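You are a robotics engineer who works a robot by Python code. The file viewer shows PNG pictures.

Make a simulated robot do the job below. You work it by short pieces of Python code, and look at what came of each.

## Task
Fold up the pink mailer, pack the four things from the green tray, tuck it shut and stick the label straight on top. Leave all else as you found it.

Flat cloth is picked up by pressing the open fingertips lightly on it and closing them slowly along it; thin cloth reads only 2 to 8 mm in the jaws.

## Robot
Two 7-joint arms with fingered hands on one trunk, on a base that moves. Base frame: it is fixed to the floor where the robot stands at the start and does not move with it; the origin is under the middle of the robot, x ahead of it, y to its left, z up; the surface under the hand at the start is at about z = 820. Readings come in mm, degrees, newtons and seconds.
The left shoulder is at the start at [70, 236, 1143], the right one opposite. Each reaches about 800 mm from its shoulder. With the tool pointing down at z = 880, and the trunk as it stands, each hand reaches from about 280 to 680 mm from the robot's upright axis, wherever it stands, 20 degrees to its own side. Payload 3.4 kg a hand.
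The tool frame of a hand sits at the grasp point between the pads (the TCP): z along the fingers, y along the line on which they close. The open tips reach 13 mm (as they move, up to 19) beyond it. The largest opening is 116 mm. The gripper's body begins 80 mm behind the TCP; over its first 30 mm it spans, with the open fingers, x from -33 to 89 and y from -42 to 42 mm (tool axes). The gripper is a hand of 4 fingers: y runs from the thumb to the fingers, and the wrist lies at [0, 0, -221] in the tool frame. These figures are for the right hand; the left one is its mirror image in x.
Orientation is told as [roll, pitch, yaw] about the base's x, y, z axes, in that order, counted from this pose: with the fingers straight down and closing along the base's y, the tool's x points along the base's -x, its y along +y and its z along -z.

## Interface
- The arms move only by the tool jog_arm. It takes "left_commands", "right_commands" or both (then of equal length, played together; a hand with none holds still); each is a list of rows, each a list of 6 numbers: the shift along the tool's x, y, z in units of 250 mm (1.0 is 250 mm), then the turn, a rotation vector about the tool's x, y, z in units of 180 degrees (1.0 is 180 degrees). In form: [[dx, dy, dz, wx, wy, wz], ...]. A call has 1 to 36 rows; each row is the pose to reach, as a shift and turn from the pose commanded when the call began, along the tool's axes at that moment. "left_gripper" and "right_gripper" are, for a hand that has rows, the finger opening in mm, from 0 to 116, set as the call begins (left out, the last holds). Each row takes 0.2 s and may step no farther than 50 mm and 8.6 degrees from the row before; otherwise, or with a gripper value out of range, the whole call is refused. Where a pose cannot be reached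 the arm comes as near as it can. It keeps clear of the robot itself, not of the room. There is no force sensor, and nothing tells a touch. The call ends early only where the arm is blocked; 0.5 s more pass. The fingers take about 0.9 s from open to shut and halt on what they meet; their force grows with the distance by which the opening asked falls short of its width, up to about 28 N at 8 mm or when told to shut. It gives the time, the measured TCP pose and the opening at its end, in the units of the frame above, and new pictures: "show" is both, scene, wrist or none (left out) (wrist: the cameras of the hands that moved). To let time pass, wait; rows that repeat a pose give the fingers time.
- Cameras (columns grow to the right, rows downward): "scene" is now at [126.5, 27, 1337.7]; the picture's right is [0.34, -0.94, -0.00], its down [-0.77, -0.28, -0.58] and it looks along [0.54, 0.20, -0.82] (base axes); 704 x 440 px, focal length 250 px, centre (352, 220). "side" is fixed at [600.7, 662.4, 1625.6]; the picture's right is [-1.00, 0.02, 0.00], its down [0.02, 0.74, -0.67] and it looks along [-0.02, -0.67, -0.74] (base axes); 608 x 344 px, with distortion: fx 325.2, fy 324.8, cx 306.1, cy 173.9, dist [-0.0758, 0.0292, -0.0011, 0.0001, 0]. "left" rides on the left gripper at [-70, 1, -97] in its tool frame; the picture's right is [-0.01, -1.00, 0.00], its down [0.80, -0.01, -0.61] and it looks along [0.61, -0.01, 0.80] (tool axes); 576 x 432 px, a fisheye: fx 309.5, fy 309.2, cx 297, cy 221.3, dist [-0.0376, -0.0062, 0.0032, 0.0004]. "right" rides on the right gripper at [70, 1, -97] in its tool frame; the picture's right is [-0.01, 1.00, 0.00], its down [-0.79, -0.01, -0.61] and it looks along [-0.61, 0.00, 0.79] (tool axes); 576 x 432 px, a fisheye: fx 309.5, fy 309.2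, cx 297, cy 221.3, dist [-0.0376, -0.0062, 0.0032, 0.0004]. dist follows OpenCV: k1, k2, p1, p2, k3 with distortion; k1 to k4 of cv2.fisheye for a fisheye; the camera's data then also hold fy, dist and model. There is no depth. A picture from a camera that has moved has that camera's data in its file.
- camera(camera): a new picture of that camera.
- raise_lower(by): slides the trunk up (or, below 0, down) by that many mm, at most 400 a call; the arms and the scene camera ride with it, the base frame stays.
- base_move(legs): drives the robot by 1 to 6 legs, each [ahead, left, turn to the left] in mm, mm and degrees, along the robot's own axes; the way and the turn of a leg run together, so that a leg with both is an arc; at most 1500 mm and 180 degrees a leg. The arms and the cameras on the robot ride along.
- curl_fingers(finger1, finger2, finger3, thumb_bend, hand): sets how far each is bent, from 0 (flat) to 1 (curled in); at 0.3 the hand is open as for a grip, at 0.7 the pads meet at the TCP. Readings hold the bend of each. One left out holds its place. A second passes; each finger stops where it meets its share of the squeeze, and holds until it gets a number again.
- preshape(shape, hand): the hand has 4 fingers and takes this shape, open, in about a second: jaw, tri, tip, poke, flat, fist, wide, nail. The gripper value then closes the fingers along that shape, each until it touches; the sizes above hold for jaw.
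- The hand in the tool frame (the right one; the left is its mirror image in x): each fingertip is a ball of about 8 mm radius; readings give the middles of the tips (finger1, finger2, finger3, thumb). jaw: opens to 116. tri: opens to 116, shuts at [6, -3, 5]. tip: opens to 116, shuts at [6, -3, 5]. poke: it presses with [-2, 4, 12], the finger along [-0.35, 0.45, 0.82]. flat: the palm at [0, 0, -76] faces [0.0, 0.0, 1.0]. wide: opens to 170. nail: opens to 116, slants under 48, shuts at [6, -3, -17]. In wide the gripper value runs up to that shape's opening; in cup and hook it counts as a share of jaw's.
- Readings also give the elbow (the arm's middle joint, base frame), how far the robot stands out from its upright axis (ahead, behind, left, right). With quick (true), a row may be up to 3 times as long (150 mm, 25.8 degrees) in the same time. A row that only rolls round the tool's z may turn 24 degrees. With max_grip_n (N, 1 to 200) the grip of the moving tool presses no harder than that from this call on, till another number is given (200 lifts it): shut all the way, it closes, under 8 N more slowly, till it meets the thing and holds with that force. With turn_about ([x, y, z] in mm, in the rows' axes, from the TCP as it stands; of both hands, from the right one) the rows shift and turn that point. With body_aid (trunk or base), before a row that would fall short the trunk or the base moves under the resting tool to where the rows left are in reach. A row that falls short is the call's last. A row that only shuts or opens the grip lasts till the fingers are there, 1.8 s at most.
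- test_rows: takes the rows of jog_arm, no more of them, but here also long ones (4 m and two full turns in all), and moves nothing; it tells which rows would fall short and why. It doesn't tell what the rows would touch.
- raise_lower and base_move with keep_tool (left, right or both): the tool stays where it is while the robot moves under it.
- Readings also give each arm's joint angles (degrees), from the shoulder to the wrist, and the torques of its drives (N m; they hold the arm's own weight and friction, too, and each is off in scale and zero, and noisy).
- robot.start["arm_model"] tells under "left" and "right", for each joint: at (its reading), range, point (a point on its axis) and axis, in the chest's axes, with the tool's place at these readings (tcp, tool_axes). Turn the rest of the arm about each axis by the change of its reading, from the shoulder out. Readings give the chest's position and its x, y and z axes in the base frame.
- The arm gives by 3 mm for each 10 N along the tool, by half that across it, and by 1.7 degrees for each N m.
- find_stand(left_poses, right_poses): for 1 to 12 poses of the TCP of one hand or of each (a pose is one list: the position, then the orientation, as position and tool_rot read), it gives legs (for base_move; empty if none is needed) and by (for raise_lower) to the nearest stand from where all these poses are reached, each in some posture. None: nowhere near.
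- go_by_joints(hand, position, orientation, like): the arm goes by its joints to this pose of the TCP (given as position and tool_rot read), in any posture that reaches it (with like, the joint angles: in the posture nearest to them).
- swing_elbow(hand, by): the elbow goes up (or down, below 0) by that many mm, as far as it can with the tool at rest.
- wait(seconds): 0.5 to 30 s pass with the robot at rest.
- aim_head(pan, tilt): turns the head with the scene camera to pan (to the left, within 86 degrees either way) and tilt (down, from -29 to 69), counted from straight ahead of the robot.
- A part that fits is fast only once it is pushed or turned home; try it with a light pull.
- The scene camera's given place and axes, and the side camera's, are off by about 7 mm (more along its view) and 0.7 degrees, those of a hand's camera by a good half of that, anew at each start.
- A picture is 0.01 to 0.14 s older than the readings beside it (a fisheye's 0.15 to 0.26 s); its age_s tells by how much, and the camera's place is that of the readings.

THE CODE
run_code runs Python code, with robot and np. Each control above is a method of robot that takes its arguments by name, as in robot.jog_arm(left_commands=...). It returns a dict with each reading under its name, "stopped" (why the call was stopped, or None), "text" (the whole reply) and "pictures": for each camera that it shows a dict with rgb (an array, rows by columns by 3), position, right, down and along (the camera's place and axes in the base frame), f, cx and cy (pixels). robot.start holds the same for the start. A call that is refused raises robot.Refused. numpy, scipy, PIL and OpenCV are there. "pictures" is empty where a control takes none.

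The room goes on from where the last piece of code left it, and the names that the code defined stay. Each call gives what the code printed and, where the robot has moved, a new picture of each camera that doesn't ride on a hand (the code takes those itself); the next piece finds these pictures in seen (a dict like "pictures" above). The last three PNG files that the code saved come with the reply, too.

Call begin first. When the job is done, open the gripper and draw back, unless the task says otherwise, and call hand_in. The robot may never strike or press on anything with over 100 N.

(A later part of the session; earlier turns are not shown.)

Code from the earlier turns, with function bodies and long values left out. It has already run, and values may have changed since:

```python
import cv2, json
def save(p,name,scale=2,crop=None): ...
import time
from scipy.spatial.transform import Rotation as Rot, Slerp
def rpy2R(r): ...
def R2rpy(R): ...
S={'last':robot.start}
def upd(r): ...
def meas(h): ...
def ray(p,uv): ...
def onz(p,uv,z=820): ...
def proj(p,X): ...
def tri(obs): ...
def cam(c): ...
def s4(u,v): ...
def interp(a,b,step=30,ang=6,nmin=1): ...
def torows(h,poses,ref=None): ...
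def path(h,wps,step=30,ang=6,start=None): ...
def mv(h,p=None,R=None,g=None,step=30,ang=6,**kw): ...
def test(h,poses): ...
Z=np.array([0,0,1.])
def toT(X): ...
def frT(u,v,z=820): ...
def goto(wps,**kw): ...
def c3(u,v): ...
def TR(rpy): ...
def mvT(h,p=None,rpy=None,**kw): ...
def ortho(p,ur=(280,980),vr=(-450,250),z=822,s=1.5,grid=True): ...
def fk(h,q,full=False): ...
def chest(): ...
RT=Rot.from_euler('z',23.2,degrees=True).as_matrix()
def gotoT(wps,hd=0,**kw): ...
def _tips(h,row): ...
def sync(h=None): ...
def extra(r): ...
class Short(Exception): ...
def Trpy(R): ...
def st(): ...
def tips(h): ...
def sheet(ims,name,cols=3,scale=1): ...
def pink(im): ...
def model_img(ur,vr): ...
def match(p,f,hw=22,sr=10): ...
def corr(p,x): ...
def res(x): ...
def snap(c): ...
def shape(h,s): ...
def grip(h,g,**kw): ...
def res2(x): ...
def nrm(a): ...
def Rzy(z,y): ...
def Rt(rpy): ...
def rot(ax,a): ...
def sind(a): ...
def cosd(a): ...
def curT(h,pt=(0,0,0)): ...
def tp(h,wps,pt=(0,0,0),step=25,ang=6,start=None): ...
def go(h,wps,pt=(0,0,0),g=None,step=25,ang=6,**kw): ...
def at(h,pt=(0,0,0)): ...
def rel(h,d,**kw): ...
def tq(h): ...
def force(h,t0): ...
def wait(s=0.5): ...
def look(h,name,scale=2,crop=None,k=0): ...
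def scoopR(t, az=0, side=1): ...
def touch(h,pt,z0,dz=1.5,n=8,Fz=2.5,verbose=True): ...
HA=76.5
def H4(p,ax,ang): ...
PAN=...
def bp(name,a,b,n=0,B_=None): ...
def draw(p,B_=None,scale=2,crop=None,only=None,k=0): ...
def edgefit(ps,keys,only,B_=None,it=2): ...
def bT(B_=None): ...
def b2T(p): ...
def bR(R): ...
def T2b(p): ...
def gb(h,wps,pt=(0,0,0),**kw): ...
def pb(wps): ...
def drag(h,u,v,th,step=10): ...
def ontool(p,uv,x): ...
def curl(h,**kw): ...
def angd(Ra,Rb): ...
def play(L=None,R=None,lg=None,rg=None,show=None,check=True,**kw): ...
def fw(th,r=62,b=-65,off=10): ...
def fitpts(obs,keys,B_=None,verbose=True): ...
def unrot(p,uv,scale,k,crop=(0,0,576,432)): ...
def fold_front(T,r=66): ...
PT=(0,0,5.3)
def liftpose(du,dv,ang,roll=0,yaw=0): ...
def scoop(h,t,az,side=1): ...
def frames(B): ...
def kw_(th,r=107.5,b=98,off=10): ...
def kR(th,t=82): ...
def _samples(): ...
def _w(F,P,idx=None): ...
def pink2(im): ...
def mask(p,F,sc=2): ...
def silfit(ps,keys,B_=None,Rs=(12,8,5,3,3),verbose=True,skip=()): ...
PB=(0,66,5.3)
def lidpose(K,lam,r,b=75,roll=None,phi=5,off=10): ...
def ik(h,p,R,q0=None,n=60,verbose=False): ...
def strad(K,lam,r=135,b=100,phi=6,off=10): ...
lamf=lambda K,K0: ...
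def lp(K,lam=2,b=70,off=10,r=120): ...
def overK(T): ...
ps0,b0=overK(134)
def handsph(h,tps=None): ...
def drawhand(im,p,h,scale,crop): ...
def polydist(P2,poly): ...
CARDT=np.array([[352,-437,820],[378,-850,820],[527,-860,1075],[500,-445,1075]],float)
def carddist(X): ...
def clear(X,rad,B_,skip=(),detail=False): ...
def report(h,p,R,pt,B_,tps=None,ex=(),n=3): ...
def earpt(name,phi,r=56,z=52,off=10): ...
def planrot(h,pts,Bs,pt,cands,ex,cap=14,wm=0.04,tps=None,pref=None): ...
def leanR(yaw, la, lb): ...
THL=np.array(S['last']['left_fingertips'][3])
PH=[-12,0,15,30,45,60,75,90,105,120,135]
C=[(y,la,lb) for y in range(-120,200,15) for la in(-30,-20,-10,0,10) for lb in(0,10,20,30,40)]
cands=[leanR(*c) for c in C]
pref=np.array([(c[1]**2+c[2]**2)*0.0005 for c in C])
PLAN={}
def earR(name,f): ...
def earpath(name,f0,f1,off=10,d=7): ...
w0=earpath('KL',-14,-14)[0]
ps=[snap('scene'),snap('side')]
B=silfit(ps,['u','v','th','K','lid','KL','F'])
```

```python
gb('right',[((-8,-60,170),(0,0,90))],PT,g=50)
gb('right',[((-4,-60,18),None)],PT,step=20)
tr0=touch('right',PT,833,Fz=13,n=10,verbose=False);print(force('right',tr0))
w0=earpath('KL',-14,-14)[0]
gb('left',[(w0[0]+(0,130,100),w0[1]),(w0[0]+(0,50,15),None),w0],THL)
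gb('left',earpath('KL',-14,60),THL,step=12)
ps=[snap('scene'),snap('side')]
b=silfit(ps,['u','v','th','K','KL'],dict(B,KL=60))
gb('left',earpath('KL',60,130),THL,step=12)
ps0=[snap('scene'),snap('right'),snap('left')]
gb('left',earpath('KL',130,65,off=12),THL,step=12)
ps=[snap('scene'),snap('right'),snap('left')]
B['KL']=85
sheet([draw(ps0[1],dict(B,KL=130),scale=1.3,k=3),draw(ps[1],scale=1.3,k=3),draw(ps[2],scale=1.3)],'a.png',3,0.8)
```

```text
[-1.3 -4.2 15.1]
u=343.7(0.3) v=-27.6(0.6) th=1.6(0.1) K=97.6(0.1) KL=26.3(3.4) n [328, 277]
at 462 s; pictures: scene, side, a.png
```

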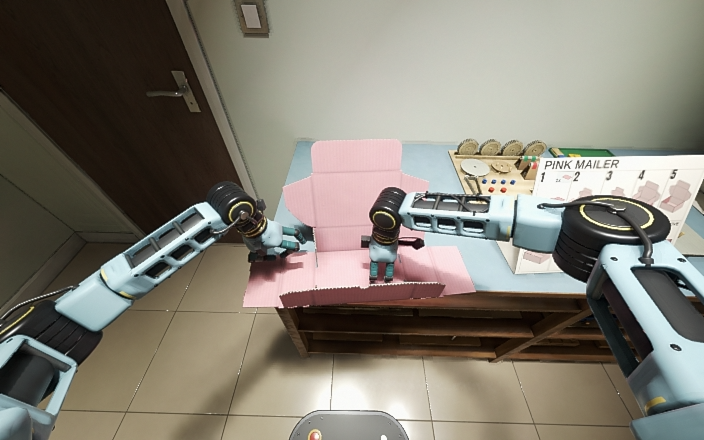

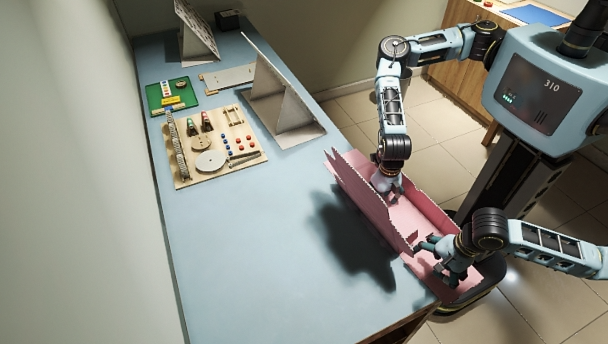

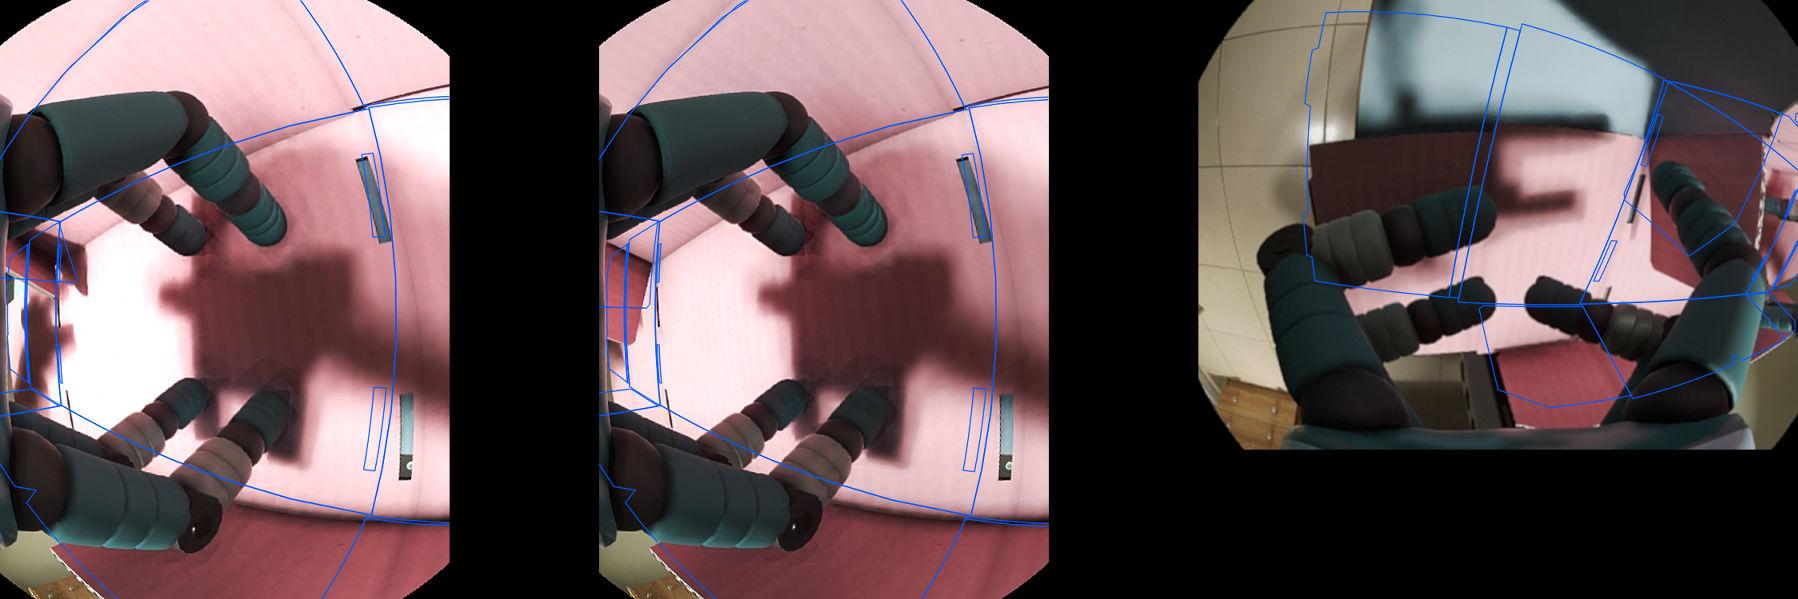

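```python
ps=[snap('scene'),snap('side'),snap('right'),snap('left')]
B=silfit(ps[:2],['u','v','th','K','lid','F'],dict(B,u=340,th=5,KL=70))
B=silfit(ps,['u','v','th','K','lid','F','KL'],B)
sheet([draw(ps[0],scale=4,crop=(230,130,480,320)),draw(ps[3],scale=1.75)],'a.png',2,0.9)
```

```text
u=337.6(0.3) v=-35.4(0.4) th=5.7(0.1) K=71.6(1.3) lid=-1.3(1.8) F=89.8(0.7) n [356, 193]
u=337.3(0.3) v=-35.6(0.4) th=5.8(0.1) K=71.1(1.5) lid=-0.6(2.1) F=90.0(0.5) KL=457.5(1.2) n [393, 197, 12, 60]
at 462 s; pictures: a.png
```

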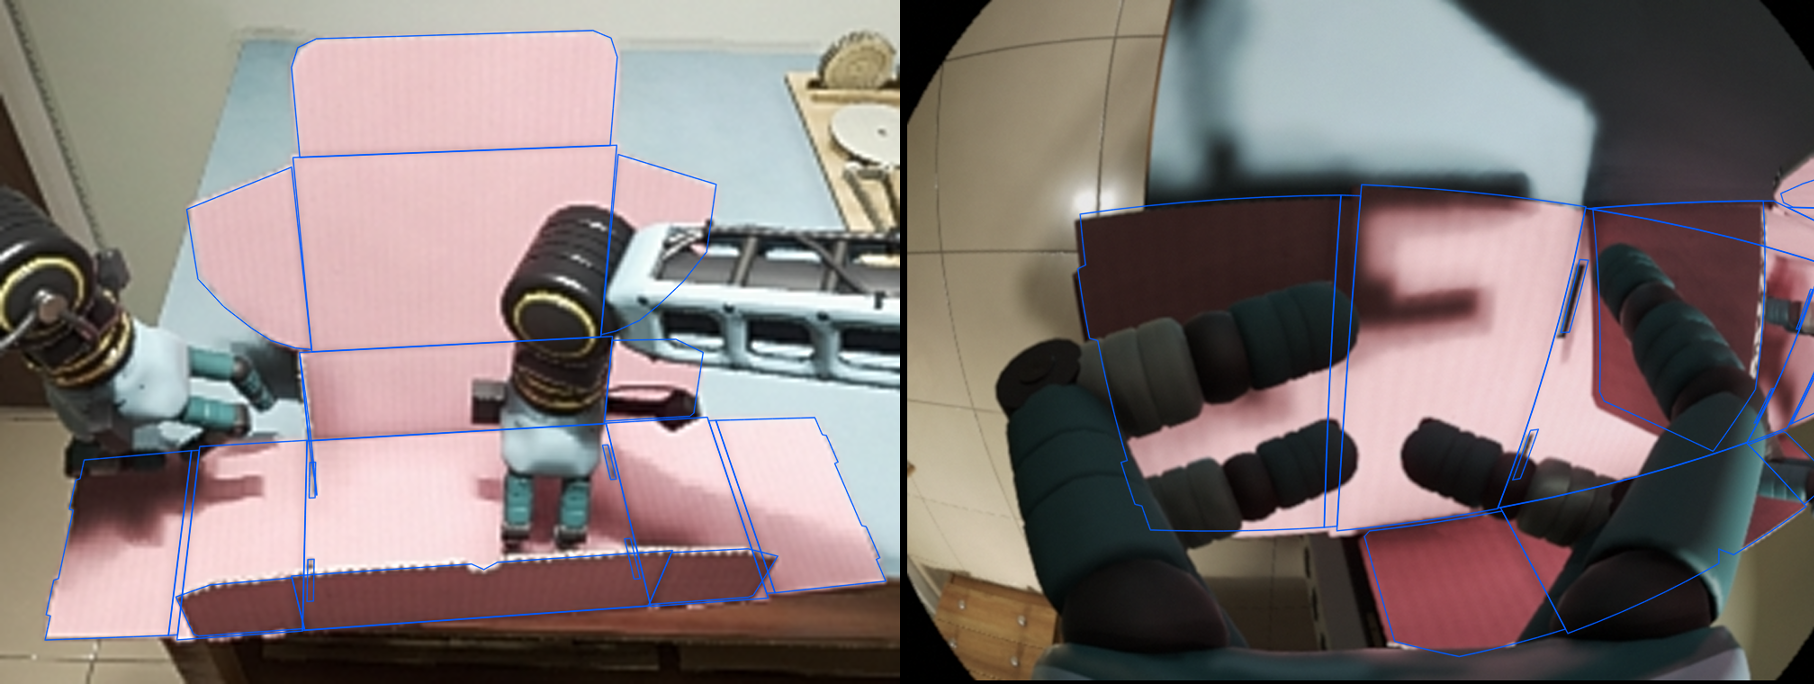

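```python
B['KL']=97.5
rel('left',(0,60,20));rel('left',(-30,40,80))
gb('right',[((-4,-60,130),None),((-90,-30,140),(0,0,45)),((-130,0,110),leanR(0,-18,0))],PT,g=None)
grip('right',116)
FARP=(-19,0,5.3)
gb('right',[((-105,0,16),None)],FARP)
print(report('right',*curT('right',FARP),FARP,B))
gb('right',[((-87,0,14),None)],FARP,step=6)
drag('right',425,-12,0,step=8)
rel('right',(-25,0,5))
ps=[snap('scene'),snap('side')]
B=silfit(ps,['u','v','th','K','lid','F'])
sheet([draw(ps[0],scale=3,crop=(230,110,480,320)),draw(ps[1],scale=3,crop=(240,100,500,344))],'a.png',2,0.9)
```

```text
F/t2:19 base/t1:23 FL/t1:49
u=425.2(0.4) v=-11.7(0.5) th=0.3(0.1) K=59.6(0.8) lid=21.1(1.0) F=89.8(0.6) n [311, 287]
at 477 s; pictures: scene, side, a.png
```

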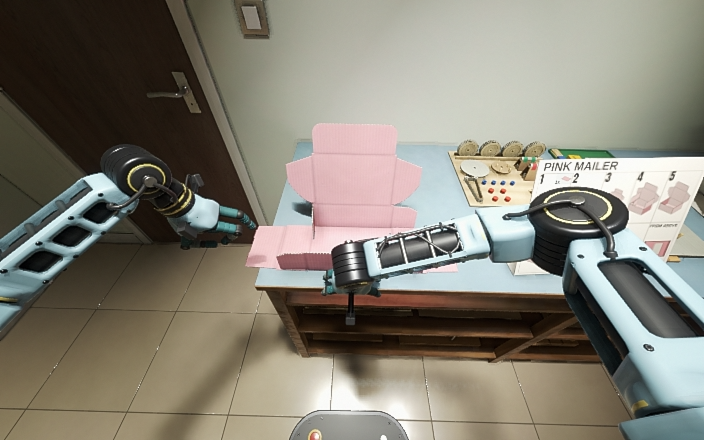

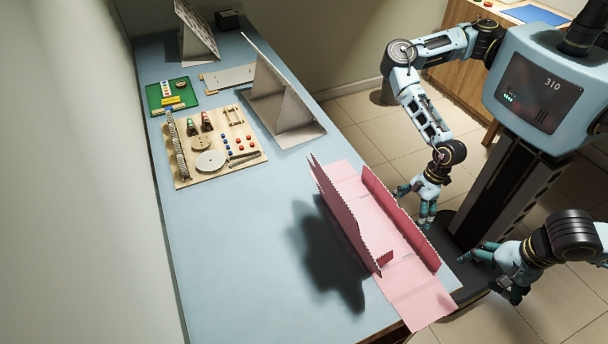

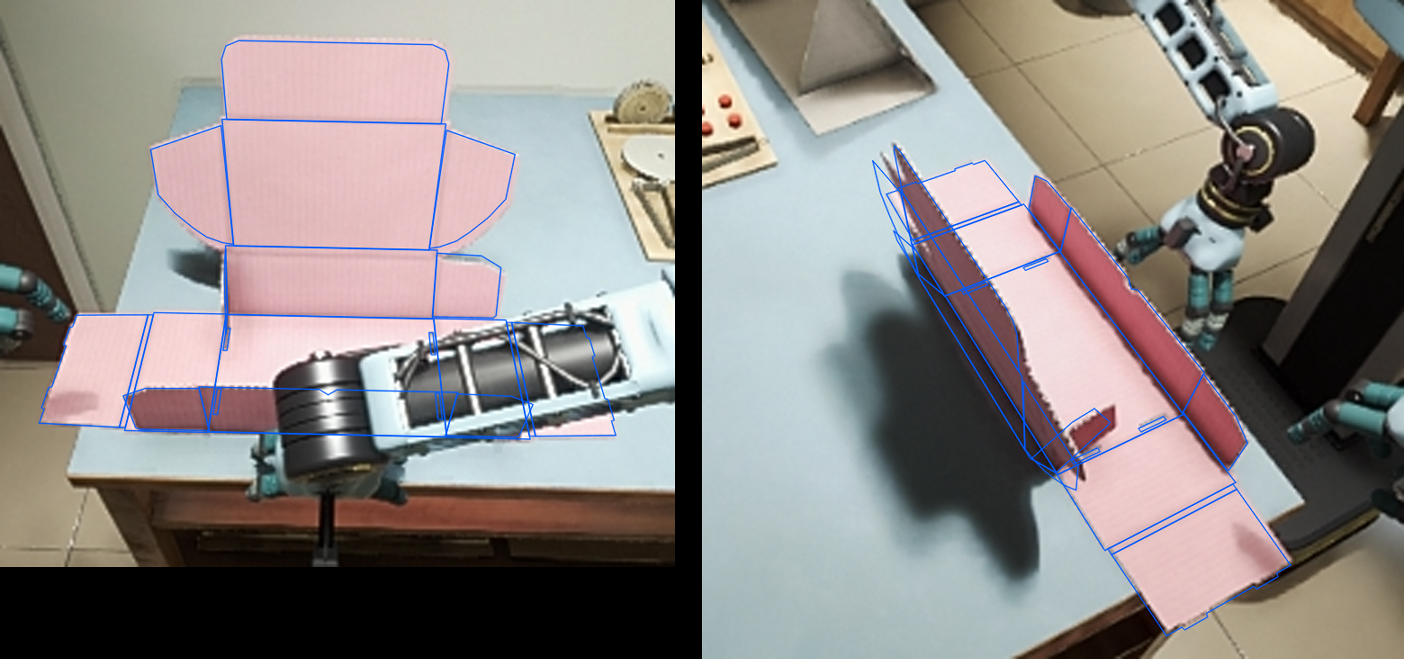

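```python
B=silfit(ps,['u','v','th','K'],dict(B,K=72,lid=1.5))
def planrot(h,pts,Bs,pt,cands,ex,cap=14,wm=0.04,tps=None,pref=None,extra_s=None):
    Sx,tag=handsph(h,tps);m=~np.isin(tag,ex);Sx=Sx[m];Rs=np.array([bR(c) for c in cands]);off=np.einsum('cij,sj->csi',Rs,Sx[:,:3]-pt)
    q=Rot.from_matrix(Rs).as_quat();Dm=np.degrees(2*np.arccos(np.clip(abs(q@q.T),0,1)))
    cost=[];cl=[]
    for p,b in zip(pts,Bs):
        X=(off+p).reshape(-1,3);rad=np.tile(Sx[:,3],len(Rs));c=clear(X,rad,b)
        if extra_s is not None: c=np.minimum(c,(np.linalg.norm(X[:,None]-extra_s[:,:3],axis=2)-extra_s[:,3]).min(1)-rad-5)
        c=c.reshape(len(Rs),-1).min(1);cl.append(c)
        cost.append(np.maximum(cap-c,0)**2*.2+(pref if pref is not None else 0))
    acc=cost[0];bk=[]
    for c in cost[1:]:
        M=acc[:,None]+wm*Dm**2/10+wm*Dm;bk.append(M.argmin(0));acc=M.min(0)+c
    i=[int(acc.argmin())]
    for b in bk[::-1]:i.append(int(b[i[-1]]))
    i=i[::-1];return i,[round(float(c[k])) for c,k in zip(cl,i)]
def earT(name,f,r=60,z=18,n=-10,B_=None):
    fs=-1 if name[0]=='F' else 1;s=1 if name[1]=='L' else -1
    return bp(name,fs*(HA+z),s*(117.5+r),n,dict(B_ or B,**{name:f}))
def worldsph(h,pose=None,tps=None):
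    Sx,tag=handsph(h,tps);p,R=pose or curT(h);return np.c_[p+Sx[:,:3]@R.T,Sx[:,3]]
HOLD=(b2T((-8,-30,13)),bR(Rt((0,0,0))))
HS=worldsph('right',HOLD)
C=[(y,la,lb) for y in range(-120,200,20) for la in(-40,-30,-20,-10,0,10) for lb in(0,12,24,36,48)]
cands=[leanR(*c) for c in C];pref=np.array([(c[1]**2+c[2]**2)*0.0005 for c in C])
PH2=[110,97,80,60,40,20,0,-20]
t0=time.time()
i,cl=planrot('left',[earT('KL',f,58,30,10) for f in PH2],[dict(B,KL=min(f,97)) for f in PH2],THL,cands,['t3','d3'],pref=pref,extra_s=HS[::2])
PLAN['un']=[C[k] for k in i];print(PLAN['un'],cl,time.time()-t0)
for name,other in(('KL',{'K':91}),('FL',{'K':91,'KL':88})):
    b=dict(B,**other)
    i,cl=planrot('left',[earT(name,f,B_=b) for f in PH],[dict(b,**{name:max(f,0)}) for f in PH],THL,cands,['t3','d3'],pref=pref,extra_s=HS[::2])
    PLAN[name]=[C[k] for k in i];print(name,PLAN[name],cl)
```

```text
u=424.8(0.3) v=-12.5(0.4) th=0.2(0.1) K=74.0(0.2) n [309, 216]
[(0, -10, 0), (0, -10, 0), (0, -10, 0), (0, -10, 0), (0, -10, 0), (0, -10, 0), (0, -10, 0), (0, -10, 0)] [18, 11, 15, 19, 22, 22, 22, 19] 5.090314865112305
KL [(-100, -20, 48), (-100, -20, 48), (-100, -20, 48), (-100, -20, 48), (-80, -30, 36), (-80, -30, 24), (-60, -30, 24), (-60, -30, 24), (-40, -30, 12), (-40, -30, 12), (-40, -30, 12)] [14, 17, 14, 15, 14, 14, 17, 17, 16, 18, 12]
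FL [(-60, -20, 12), (-60, -20, 12), (-60, -20, 12), (-60, -20, 12), (-60, -20, 12), (-60, -20, 12), (-60, -20, 24), (-60, -20, 24), (-60, -10, 24), (-60, -10, 24), (-40, 0, 24)] [20, 19, 20, 20, 19, 15, 16, 16, 12, 6, 1]
at 477 s; pictures: none, as the robot has not moved
```

```python
rel('right',(0,0,110))
gb('right',[((-8,-30,130),(0,0,0))],PT)
gb('right',[((-8,-30,16),None)],PT,step=20)
tr0=touch('right',PT,831,Fz=18,n=10,verbose=False);print(force('right',tr0))
Ru=bR(leanR(0,-10,0))
p0=earT('KL',113,58,30,10)
go('left',[(b2T((-10,200,130)),Ru),(p0+(-15,10,85),None),(p0,None)],THL,step=20)
go('left',[(earT('KL',f,58,30,10),None) for f in range(110,50,-8)],THL,step=12)
ps=[snap('scene'),snap('side'),snap('left')]
b=silfit(ps[:2],['u','v','th','K'],dict(B,KL=54))
sheet([draw(ps[0],b,scale=3,crop=(230,110,480,320)),draw(ps[2],b,scale=1.5)],'a.png',2,0.9)
```

```text
[-2.3 -3.4 23.1]
u=425.0(0.3) v=-12.6(0.5) th=0.0(0.1) K=74.0(0.2) n [350, 172]
at 494 s; pictures: scene, side, a.png
```

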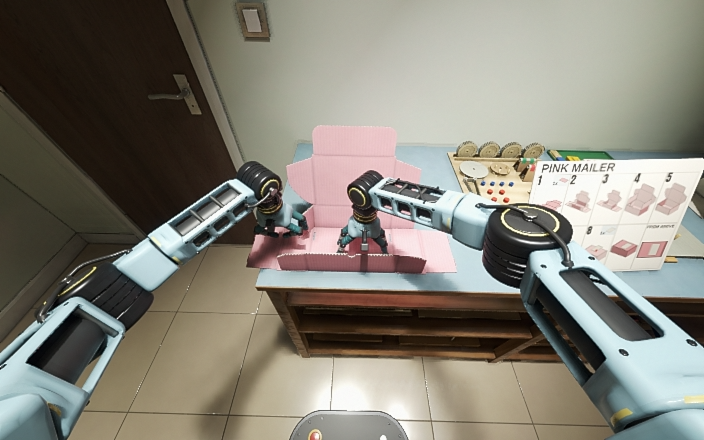

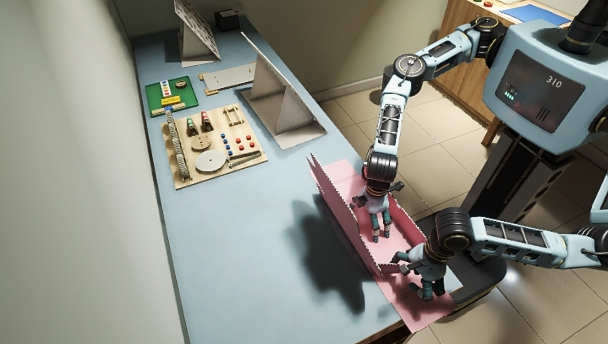

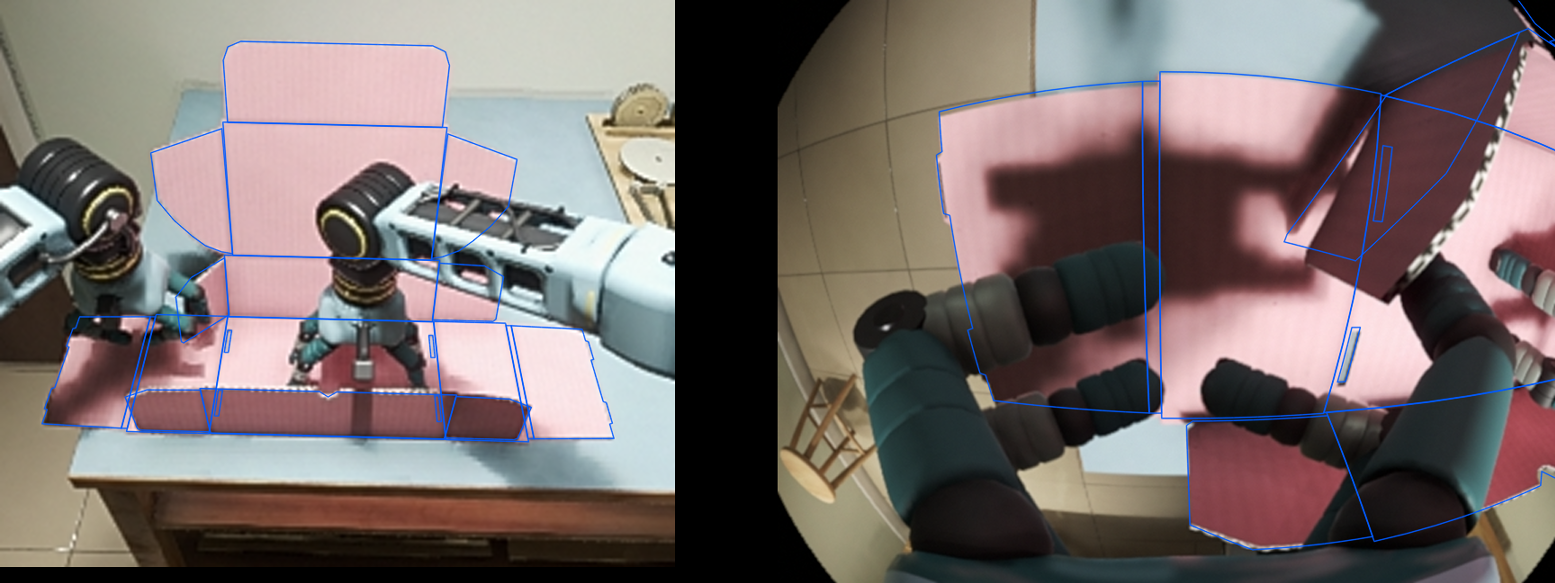

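```python
go('left',[(earT('KL',f,58,30,10),None) for f in range(46,-21,-8)],THL,step=12)
p1=snap('left')
go('left',[(earT('KL',f,58,30,12),None) for f in (0,15,30)],THL,step=12)
rel('left',(-20,50,30))
ps=[snap('scene'),snap('side'),snap('left')]
B=silfit(ps,['u','v','th','K','KL'],dict(B,KL=5))
sheet([draw(ps[0],scale=3,crop=(230,110,480,320)),draw(ps[2],scale=1.5)],'a.png',2,0.9)
```

```text
u=426.8(0.3) v=-12.9(0.4) th=-0.7(0.1) K=69.8(0.2) KL=5.4(1.0) n [359, 235, 59]
at 499 s; pictures: scene, side, a.png
```

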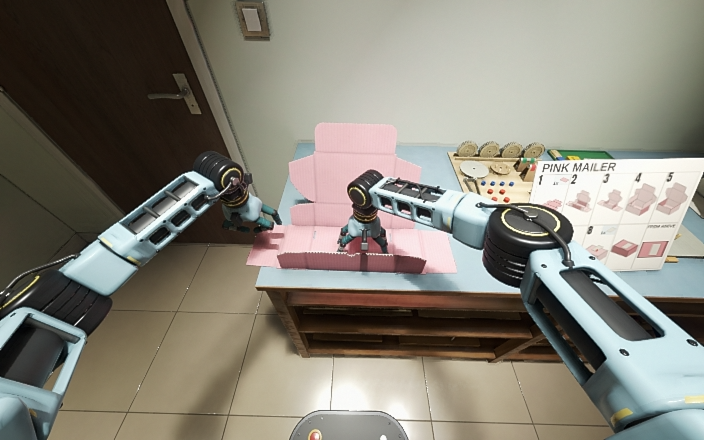

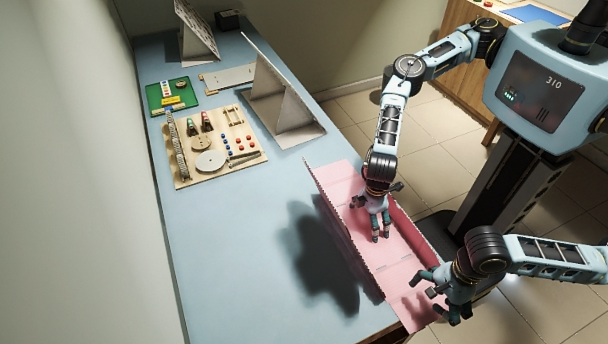

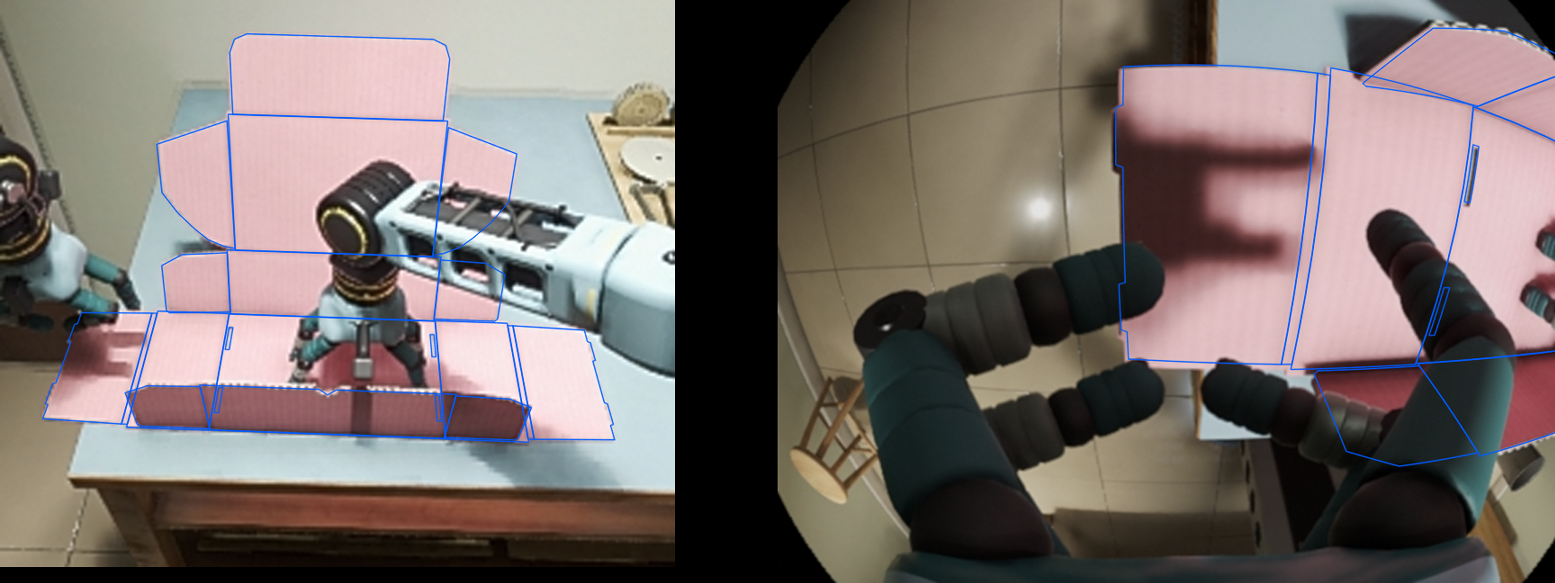

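```python
def rob(x,y,z):
    X,Y,H=S['last']['robot x, y, heading'];return toT(np.array([X,Y,0])+rot(Z,H)@np.array([x,y,0])+Z*z)
def robR(R): return rot(Z,S['last']['robot x, y, heading'][2]-23.2)@R
rel('right',(0,0,130))
go('right',[(rob(420,-200,1010),robR(Rt((0,0,45)))),(rob(340,-270,1010),robR(Rt((0,0,60))))],g=76)
go('left',[(rob(360,290,1010),robR(Rt((0,0,90))))])
shape('left','jaw')
r=gotoT([(-130,44,0),(-130,44,-22),(-30,44,-22)])
r=upd(robot.raise_lower(by=-40));sync()
r=upd(robot.aim_head(pan=15,tilt=52))
st()
ps=[snap('scene'),snap('side')]
B=silfit(ps,['u','v','th','K'])
gb('right',[((12,-250,130),(0,0,90))],PT,g=90)
gb('right',[((12,-250,18),None)],PT,step=20)
tr0=touch('right',PT,833,Fz=18,n=10,verbose=False);print(force('right',tr0))
w=lp(70,b=250,off=25)
print(Trpy(RT@bR(w[1])))
gb('left',[(w[0]+(-40,30,60),w[1]),w],PB)
st()
```

```text
left [413.2 183.8 970.8] [ 0.   0.  68.2] jaw 115.8 err [1.3 1.  2. ] q [ 43  75 -33 130 -92 105  49] elb [ 288.  454. 1112.]
right [ 186.7 -329.6  969.3] [ 0.1 -0.1 38.3] jaw 76.2 err [1.1 0.9 0.1] q [ 97  80 -90 136  96 -94 -95] elb [ -85. -473. 1166.]
t 516.8 base [-30.  45.] -21.7 chest z 1160.2
u=426.2(0.2) v=-13.7(0.4) th=-0.8(0.1) K=69.6(0.2) n [375, 258]
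[ 1.4 -1.2 19.2]
code64:19: UserWarning: Gimbal lock detected. Setting third angle to zero since it is not possible to uniquely determine all angles.
  print(Trpy(RT@bR(w[1])))
[-85.2  90.    0. ]
Traceback (most recent call last):
  File "code64", line 20, in <module>
    gb('left',[(w[0]+(-40,30,60),w[1]),w],PB)
    ~~^^^^^^^^^^^^^^^^^^^^^^^^^^^^^^^^^^^^^^^
  File "code30", line 8, in gb
    return go(h,pb(wps),pt,**kw)
  File "code21", line 21, in go
    return play(L=ps,lg=g,**kw) if h=='left' else play(R=ps,rg=g,**kw)
           ~~~~^^^^^^^^^^^^^^^^
  File "code35", line 18, in play
    if 'every row is in reach' not in t: raise Short('chunk %d/%d: '%(i,n)+' | '.join(l for l in t['text'].split('\n') if 'fingertips at' not in l))
                                         ^^^^^^^^^^^^^^^^^^^^^^^^^^^^^^^^^^^^^^^^^^^^^^^^^^^^^^^^^^^^^^^^^^^^^^^^^^^^^^^^^^^^^^^^^^^^^^^^^^^^^^^^^^^
Short: chunk 0/20: left hand would fall short: row 17, 18, 19, 20 (row 17: joint 6 at its end (1 is at the shoulder); short by 10.0 mm and 0.0 degrees; the last pose is in reach with the trunk moved by -150.0 mm; with body_aid the robot looks for a place from which the rows are in reach)
at 527 s; pictures: scene, side
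```

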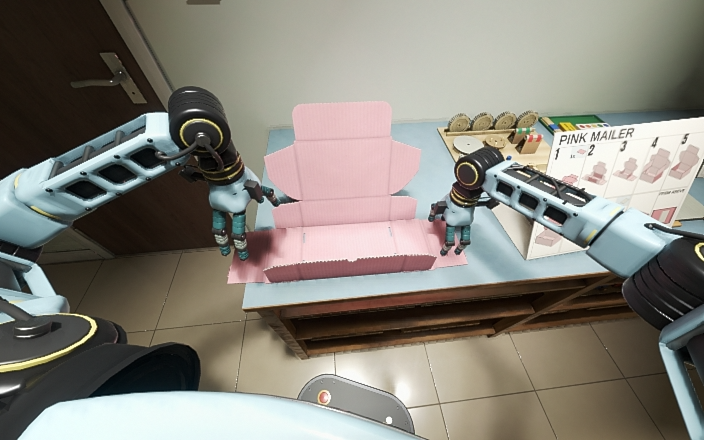

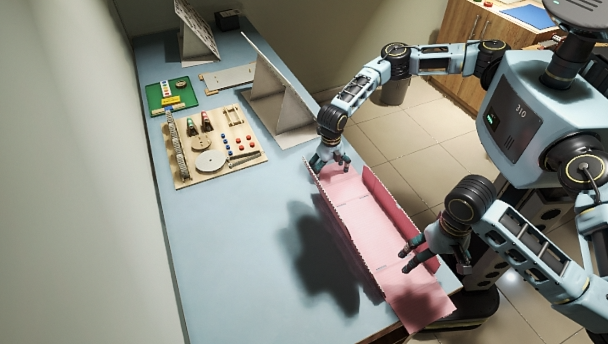

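```python
def lp(K,lam=2,b=80,off=10,r=120,up=10,phi=0):
    p,R=lidpose(K,lam,r,b=b,roll=max(K+lam,90),phi=phi,off=off);return p,rot((1,0,0),0)@rot((-sind(max(K+lam,90)),0,cosd(max(K+lam,90))),-up)@R
w=lp(70,b=212,off=22);print(w[1][:,2].round(2))
wps=pb([(w[0]+(-70,30,60),w[1]),(w[0]+(0,0,10),None),lp(70,off=22)])
ps_=tp('left',wps,PB);print(test('left',ps_[:36]).split('\n')[0])
for P in ps_[::3]: print(report('left',toT(P[0]),RT.T@P[1],(0,0,0),B,n=2))
```

```text
[-0.   -0.98 -0.17]
every row is in reach
WL/t3:50 FL/t1:70
WL/t3:29 lid/t2:71
WL/t2:6 lid/t2:76
WL/t2:26 lid/t2:94
WL/t2:62 KL/t0:99
WL/t1:39 KL/t0:65
WL/t1:9 KL/t0:42
WL/t1:5 lid/t1:8
at 527 s; pictures: scene, side
```

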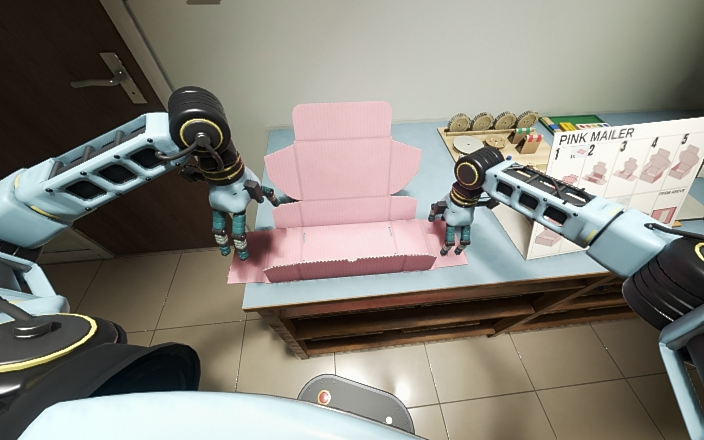

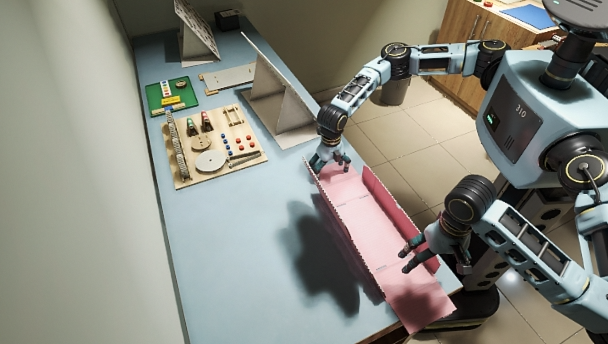

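```python
def chk(h,poses,B_=None,ex=(),tps=None,skip=()):
    Sx,tag=handsph(h,tps);m=~np.isin(tag,ex);best=(1e9,)
    for i,(p,R) in enumerate(poses):
        D=clear(toT(p+Sx[m,:3]@R.T),Sx[m,3],(B_[i] if isinstance(B_,list) else B_) or B,skip,True)
        for k,v in D.items():
            if v.min()<best[0]:best=(round(float(v.min()),1),i,len(poses),k,str(tag[m][v.argmin()]))
    return best
rel('left',(0,40,0))
wps=pb([(w[0]+(-70,35,60),w[1]),(w[0]+(0,0,10),None),lp(70,off=22)])
print(chk('left',tp('left',wps,PB)));go('left',wps,PB)
ps0,b0=overK(140)
ps=[snap('scene'),snap('side')]
B=silfit(ps,['u','v','th','K'],dict(b0,K=93,lid=1.5))
sheet([draw(ps0[1],b0,scale=3,crop=(240,100,500,344)),draw(ps[1],scale=3,crop=(240,100,500,344)),draw(ps[0],scale=2.5,crop=(200,80,500,330))],'a.png',3,0.7)
```

```text
(4.2, 22, 24, 'lid', 't1')
u=424.1(0.2) v=-14.6(0.6) th=-0.5(0.1) K=137.1(1.9) lid=9.2(2.6) n [260, 265]
u=424.2(0.2) v=-13.4(0.4) th=-0.6(0.1) K=101.9(0.1) n [353, 280]
at 542 s; pictures: scene, side, a.png
```

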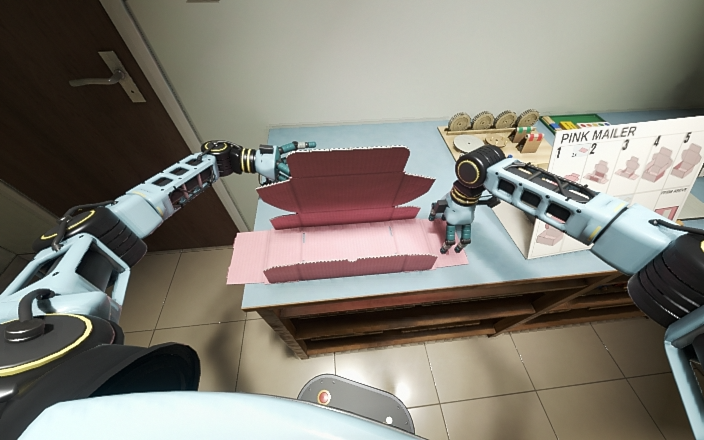

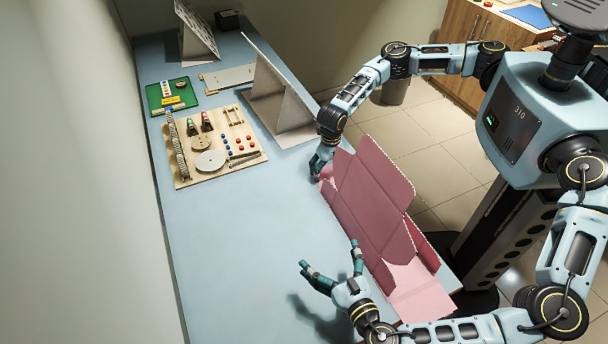

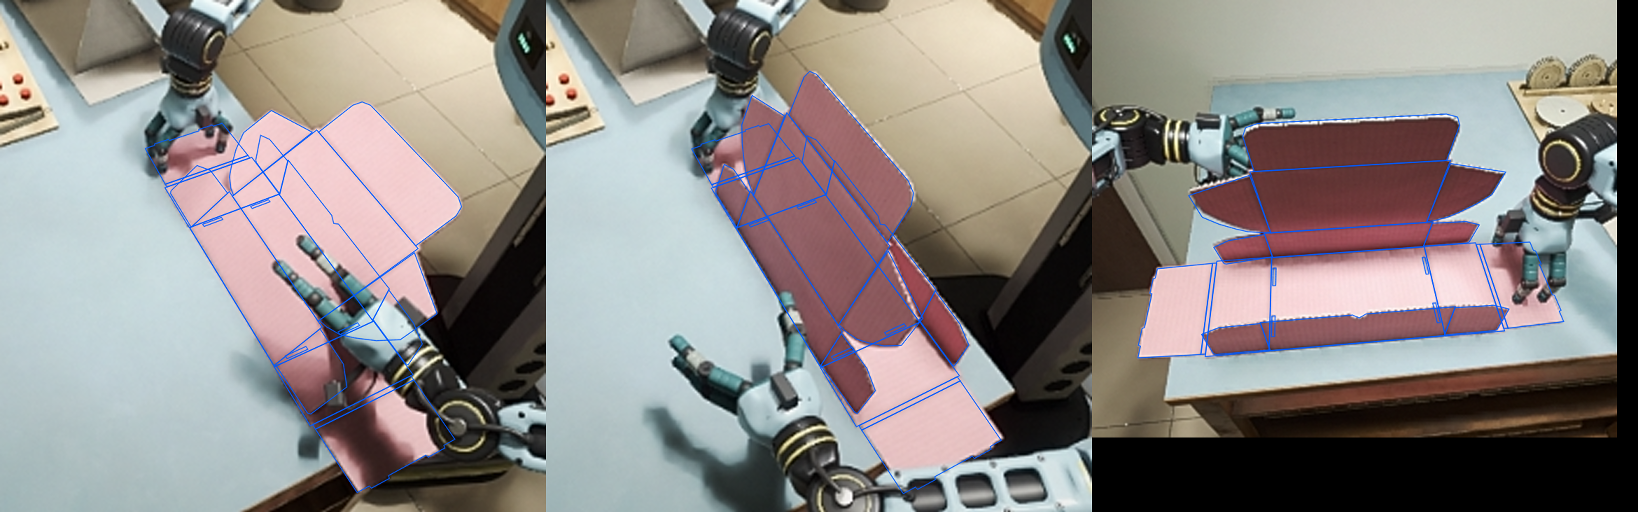

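```python
gb('left',[lp(76,b=215,off=22)],PB)
def front_of_lid(La,r=170,b=108,off=10):
    e=np.array([cosd(La),0,sind(La)]);n=np.array([sind(La),0,-cosd(La)])
    return np.array([HA,b,0])+e*r-n*off,Rzy((0,-1,0),-n)
gb('left',[front_of_lid(103,b=215,off=25)],PB)
ps=[snap('scene'),snap('side'),snap('left')]
B=silfit(ps,['u','v','th','K','lid','WL','WR','T','KL'],B)
print(chk('left',tp('left',pb([front_of_lid(103,off=25)]),PB)))
gb('left',[front_of_lid(103,off=25)]+[front_of_lid(t) for t in (103,96,90,84)],PB,step=12)
gb('left',[front_of_lid(t) for t in (90,96,103,108)],PB,step=12)
ps=[snap('scene'),snap('side'),snap('left')]
B=silfit(ps,['u','v','th','K','lid','WL'],dict(B,K=95))
sheet([draw(ps[1],scale=3,crop=(240,100,500,344)),draw(ps[2],scale=1.3,k=3)],'a.png',3,0.8)
```

```text
u=423.9(0.3) v=-13.4(0.5) th=-0.6(0.1) K=103.0(0.9) lid=0.3(1.4) WL=-0.8(0.8) WR=-1.8(0.8) T=1.2(0.9) KL=1.3(1.4) n [356, 268, 186]
(-13.2, 4, 5, 'WL', 'p1')
u=425.2(0.3) v=-12.6(0.5) th=-0.5(0.1) K=83.1(0.8) lid=11.7(1.2) WL=-10.5(1.6) n [315, 250, 62]
at 552 s; pictures: scene, side, a.png
```

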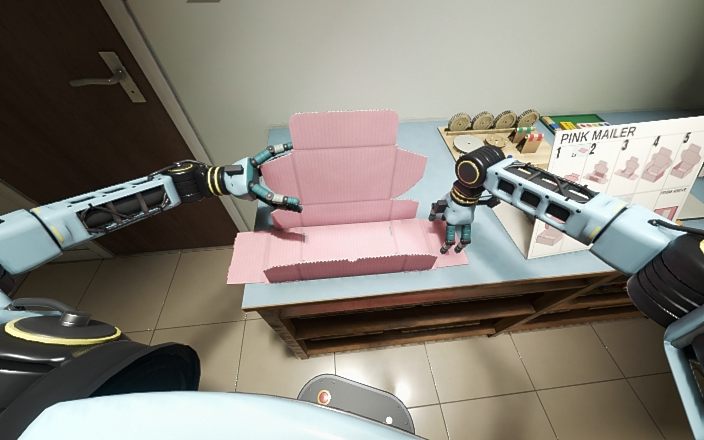

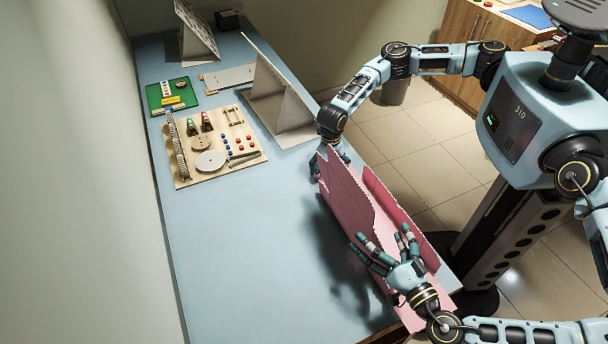

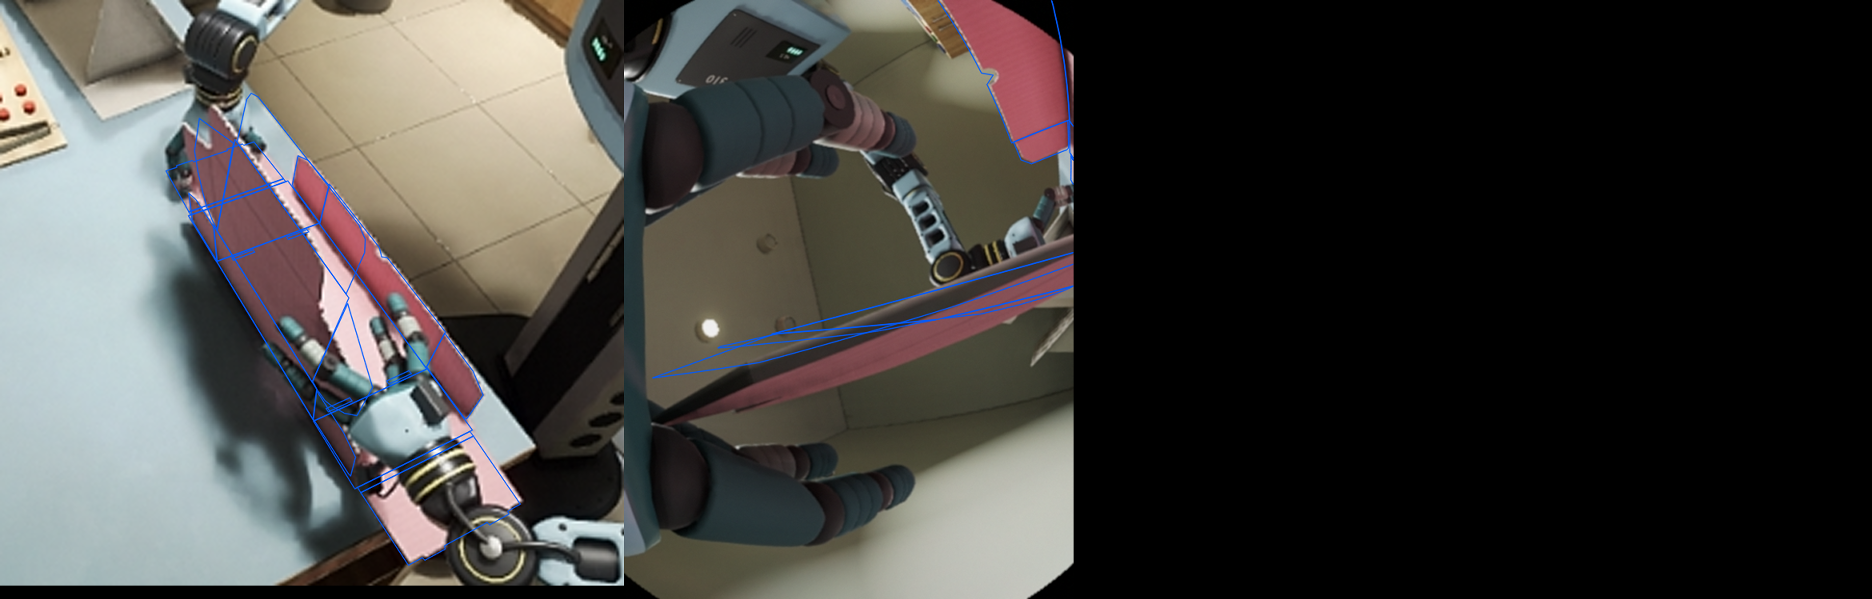

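```python
gb('left',[front_of_lid(108,b=225)],PB)
ps=[snap('scene'),snap('side'),snap('left')]
B=silfit(ps,['u','v','th','K'],dict(B,K=85,lid=0,WL=0,WR=0,T=0))
B=silfit(ps,['u','v','th','K','lid','WL','KL'],B)
sheet([draw(ps[1],scale=3,crop=(240,100,500,344)),draw(ps[2],scale=1.3,k=3)],'a.png',2,0.8)
```

```text
u=425.2(0.2) v=-13.3(0.4) th=-0.7(0.1) K=83.8(0.1) n [380, 298, 229]
u=425.2(0.2) v=-13.5(0.4) th=-0.5(0.1) K=85.0(0.3) lid=-1.7(0.4) WL=-2.6(0.4) KL=3.8(1.7) n [375, 294, 281]
at 553 s; pictures: scene, side, a.png
```

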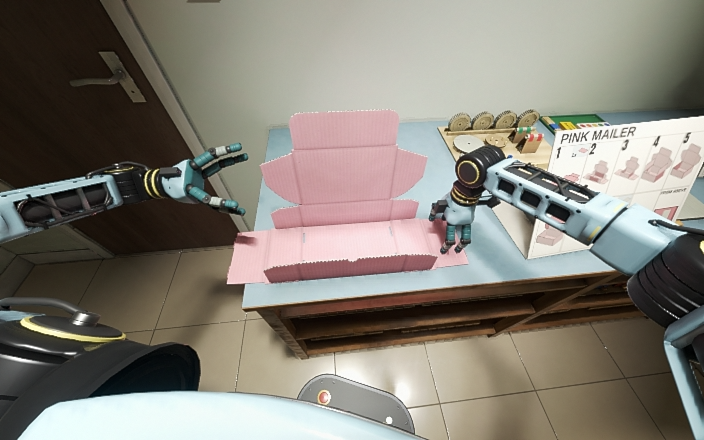

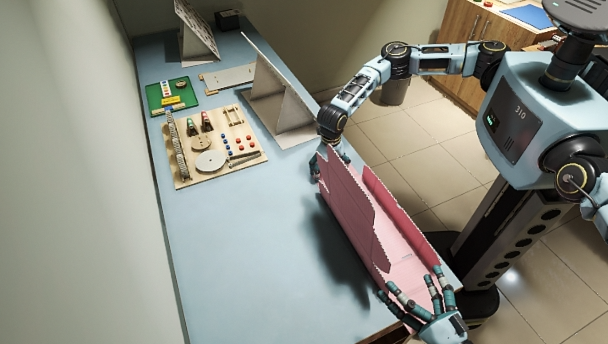

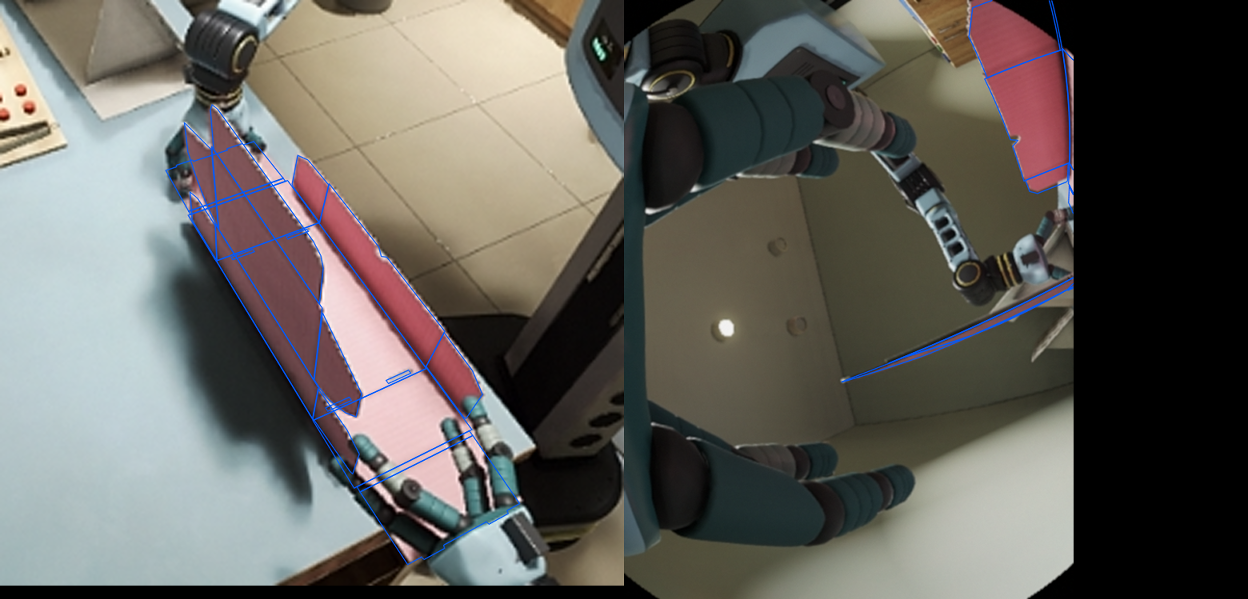

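```python
wps=pb([lp(83,b=222,off=22),lp(83,off=22)])
print(chk('left',tp('left',wps,PB)));go('left',wps,PB)
def overK(T):
    gb('left',[lp(K,np.interp(K,[83,120],[0,4])) for K in np.linspace(83,T,10)],PB,step=12)
    gb('left',[lp(K,0) for K in np.linspace(T-3,80,8)],PB,step=15)
    return silfit([snap('scene'),snap('side')],['u','v','th','K'],dict(B,K=90))
T=118
while T<138:
    B=overK(T)
    if B['K']>92.5:break
    T+=max(3,min(8,(94.5-B['K'])))
    print('next',T)
```

```text
(8.4, 6, 11, 'WL', 't1')
u=424.0(0.3) v=-13.0(0.6) th=-0.6(0.1) K=88.2(0.3) n [247, 211]
next 124.28476313979397
u=423.8(0.3) v=-12.9(0.6) th=-0.6(0.1) K=88.2(0.4) n [246, 214]
next 130.56659947936498
u=423.5(0.3) v=-13.4(0.6) th=-0.5(0.1) K=89.1(0.5) n [242, 207]
next 135.9802014239611
u=423.2(0.3) v=-13.3(0.6) th=-0.5(0.1) K=92.4(0.4) n [237, 204]
next 138.9802014239611
at 581 s; pictures: scene, side
```

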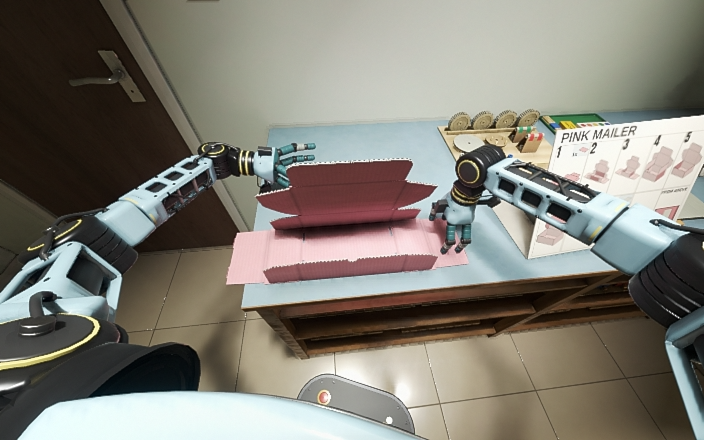

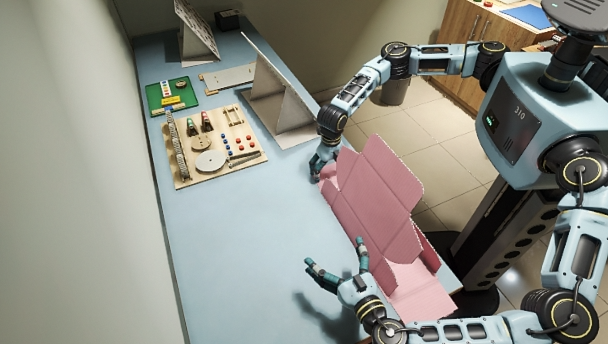

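```python
def iou(ps,b):
    F=frames(b);s=0
    for p in ps:
        if 'pk' not in p:p['pk']=pink2(cv2.GaussianBlur(p['rgb'],(0,0),.7))>.5
        M=mask(p,F,1)>0;s+=((M&p['pk']).sum()-0.5*(M&~p['pk']).sum())/ (M.size/1e5)
    return s
def coarse(ps,key,vals,B_=None):
    b=dict(B_ or B);sc=[iou(ps,dict(b,**{key:v})) for v in vals];b[key]=float(vals[int(np.argmax(sc))]);return b
gb('left',[lp(80,b=222,off=22),front_of_lid(108,b=225)],PB)
ps=[snap('scene'),snap('side'),snap('left')]
B=coarse(ps[:2],'K',np.arange(70,130,3));print(B['K'])
B=silfit(ps,['u','v','th','K','lid','WL','KL'],B)
sheet([draw(ps[1],scale=3,crop=(240,100,500,344)),draw(ps[2],scale=1.3,k=3)],'a.png',2,0.8)
```

```text
109.0
u=423.1(0.3) v=-13.7(0.4) th=-0.4(0.1) K=106.7(0.5) lid=2.1(0.7) WL=-1.3(0.6) KL=2.8(1.4) n [344, 286, 180]
at 583 s; pictures: scene, side, a.png
```

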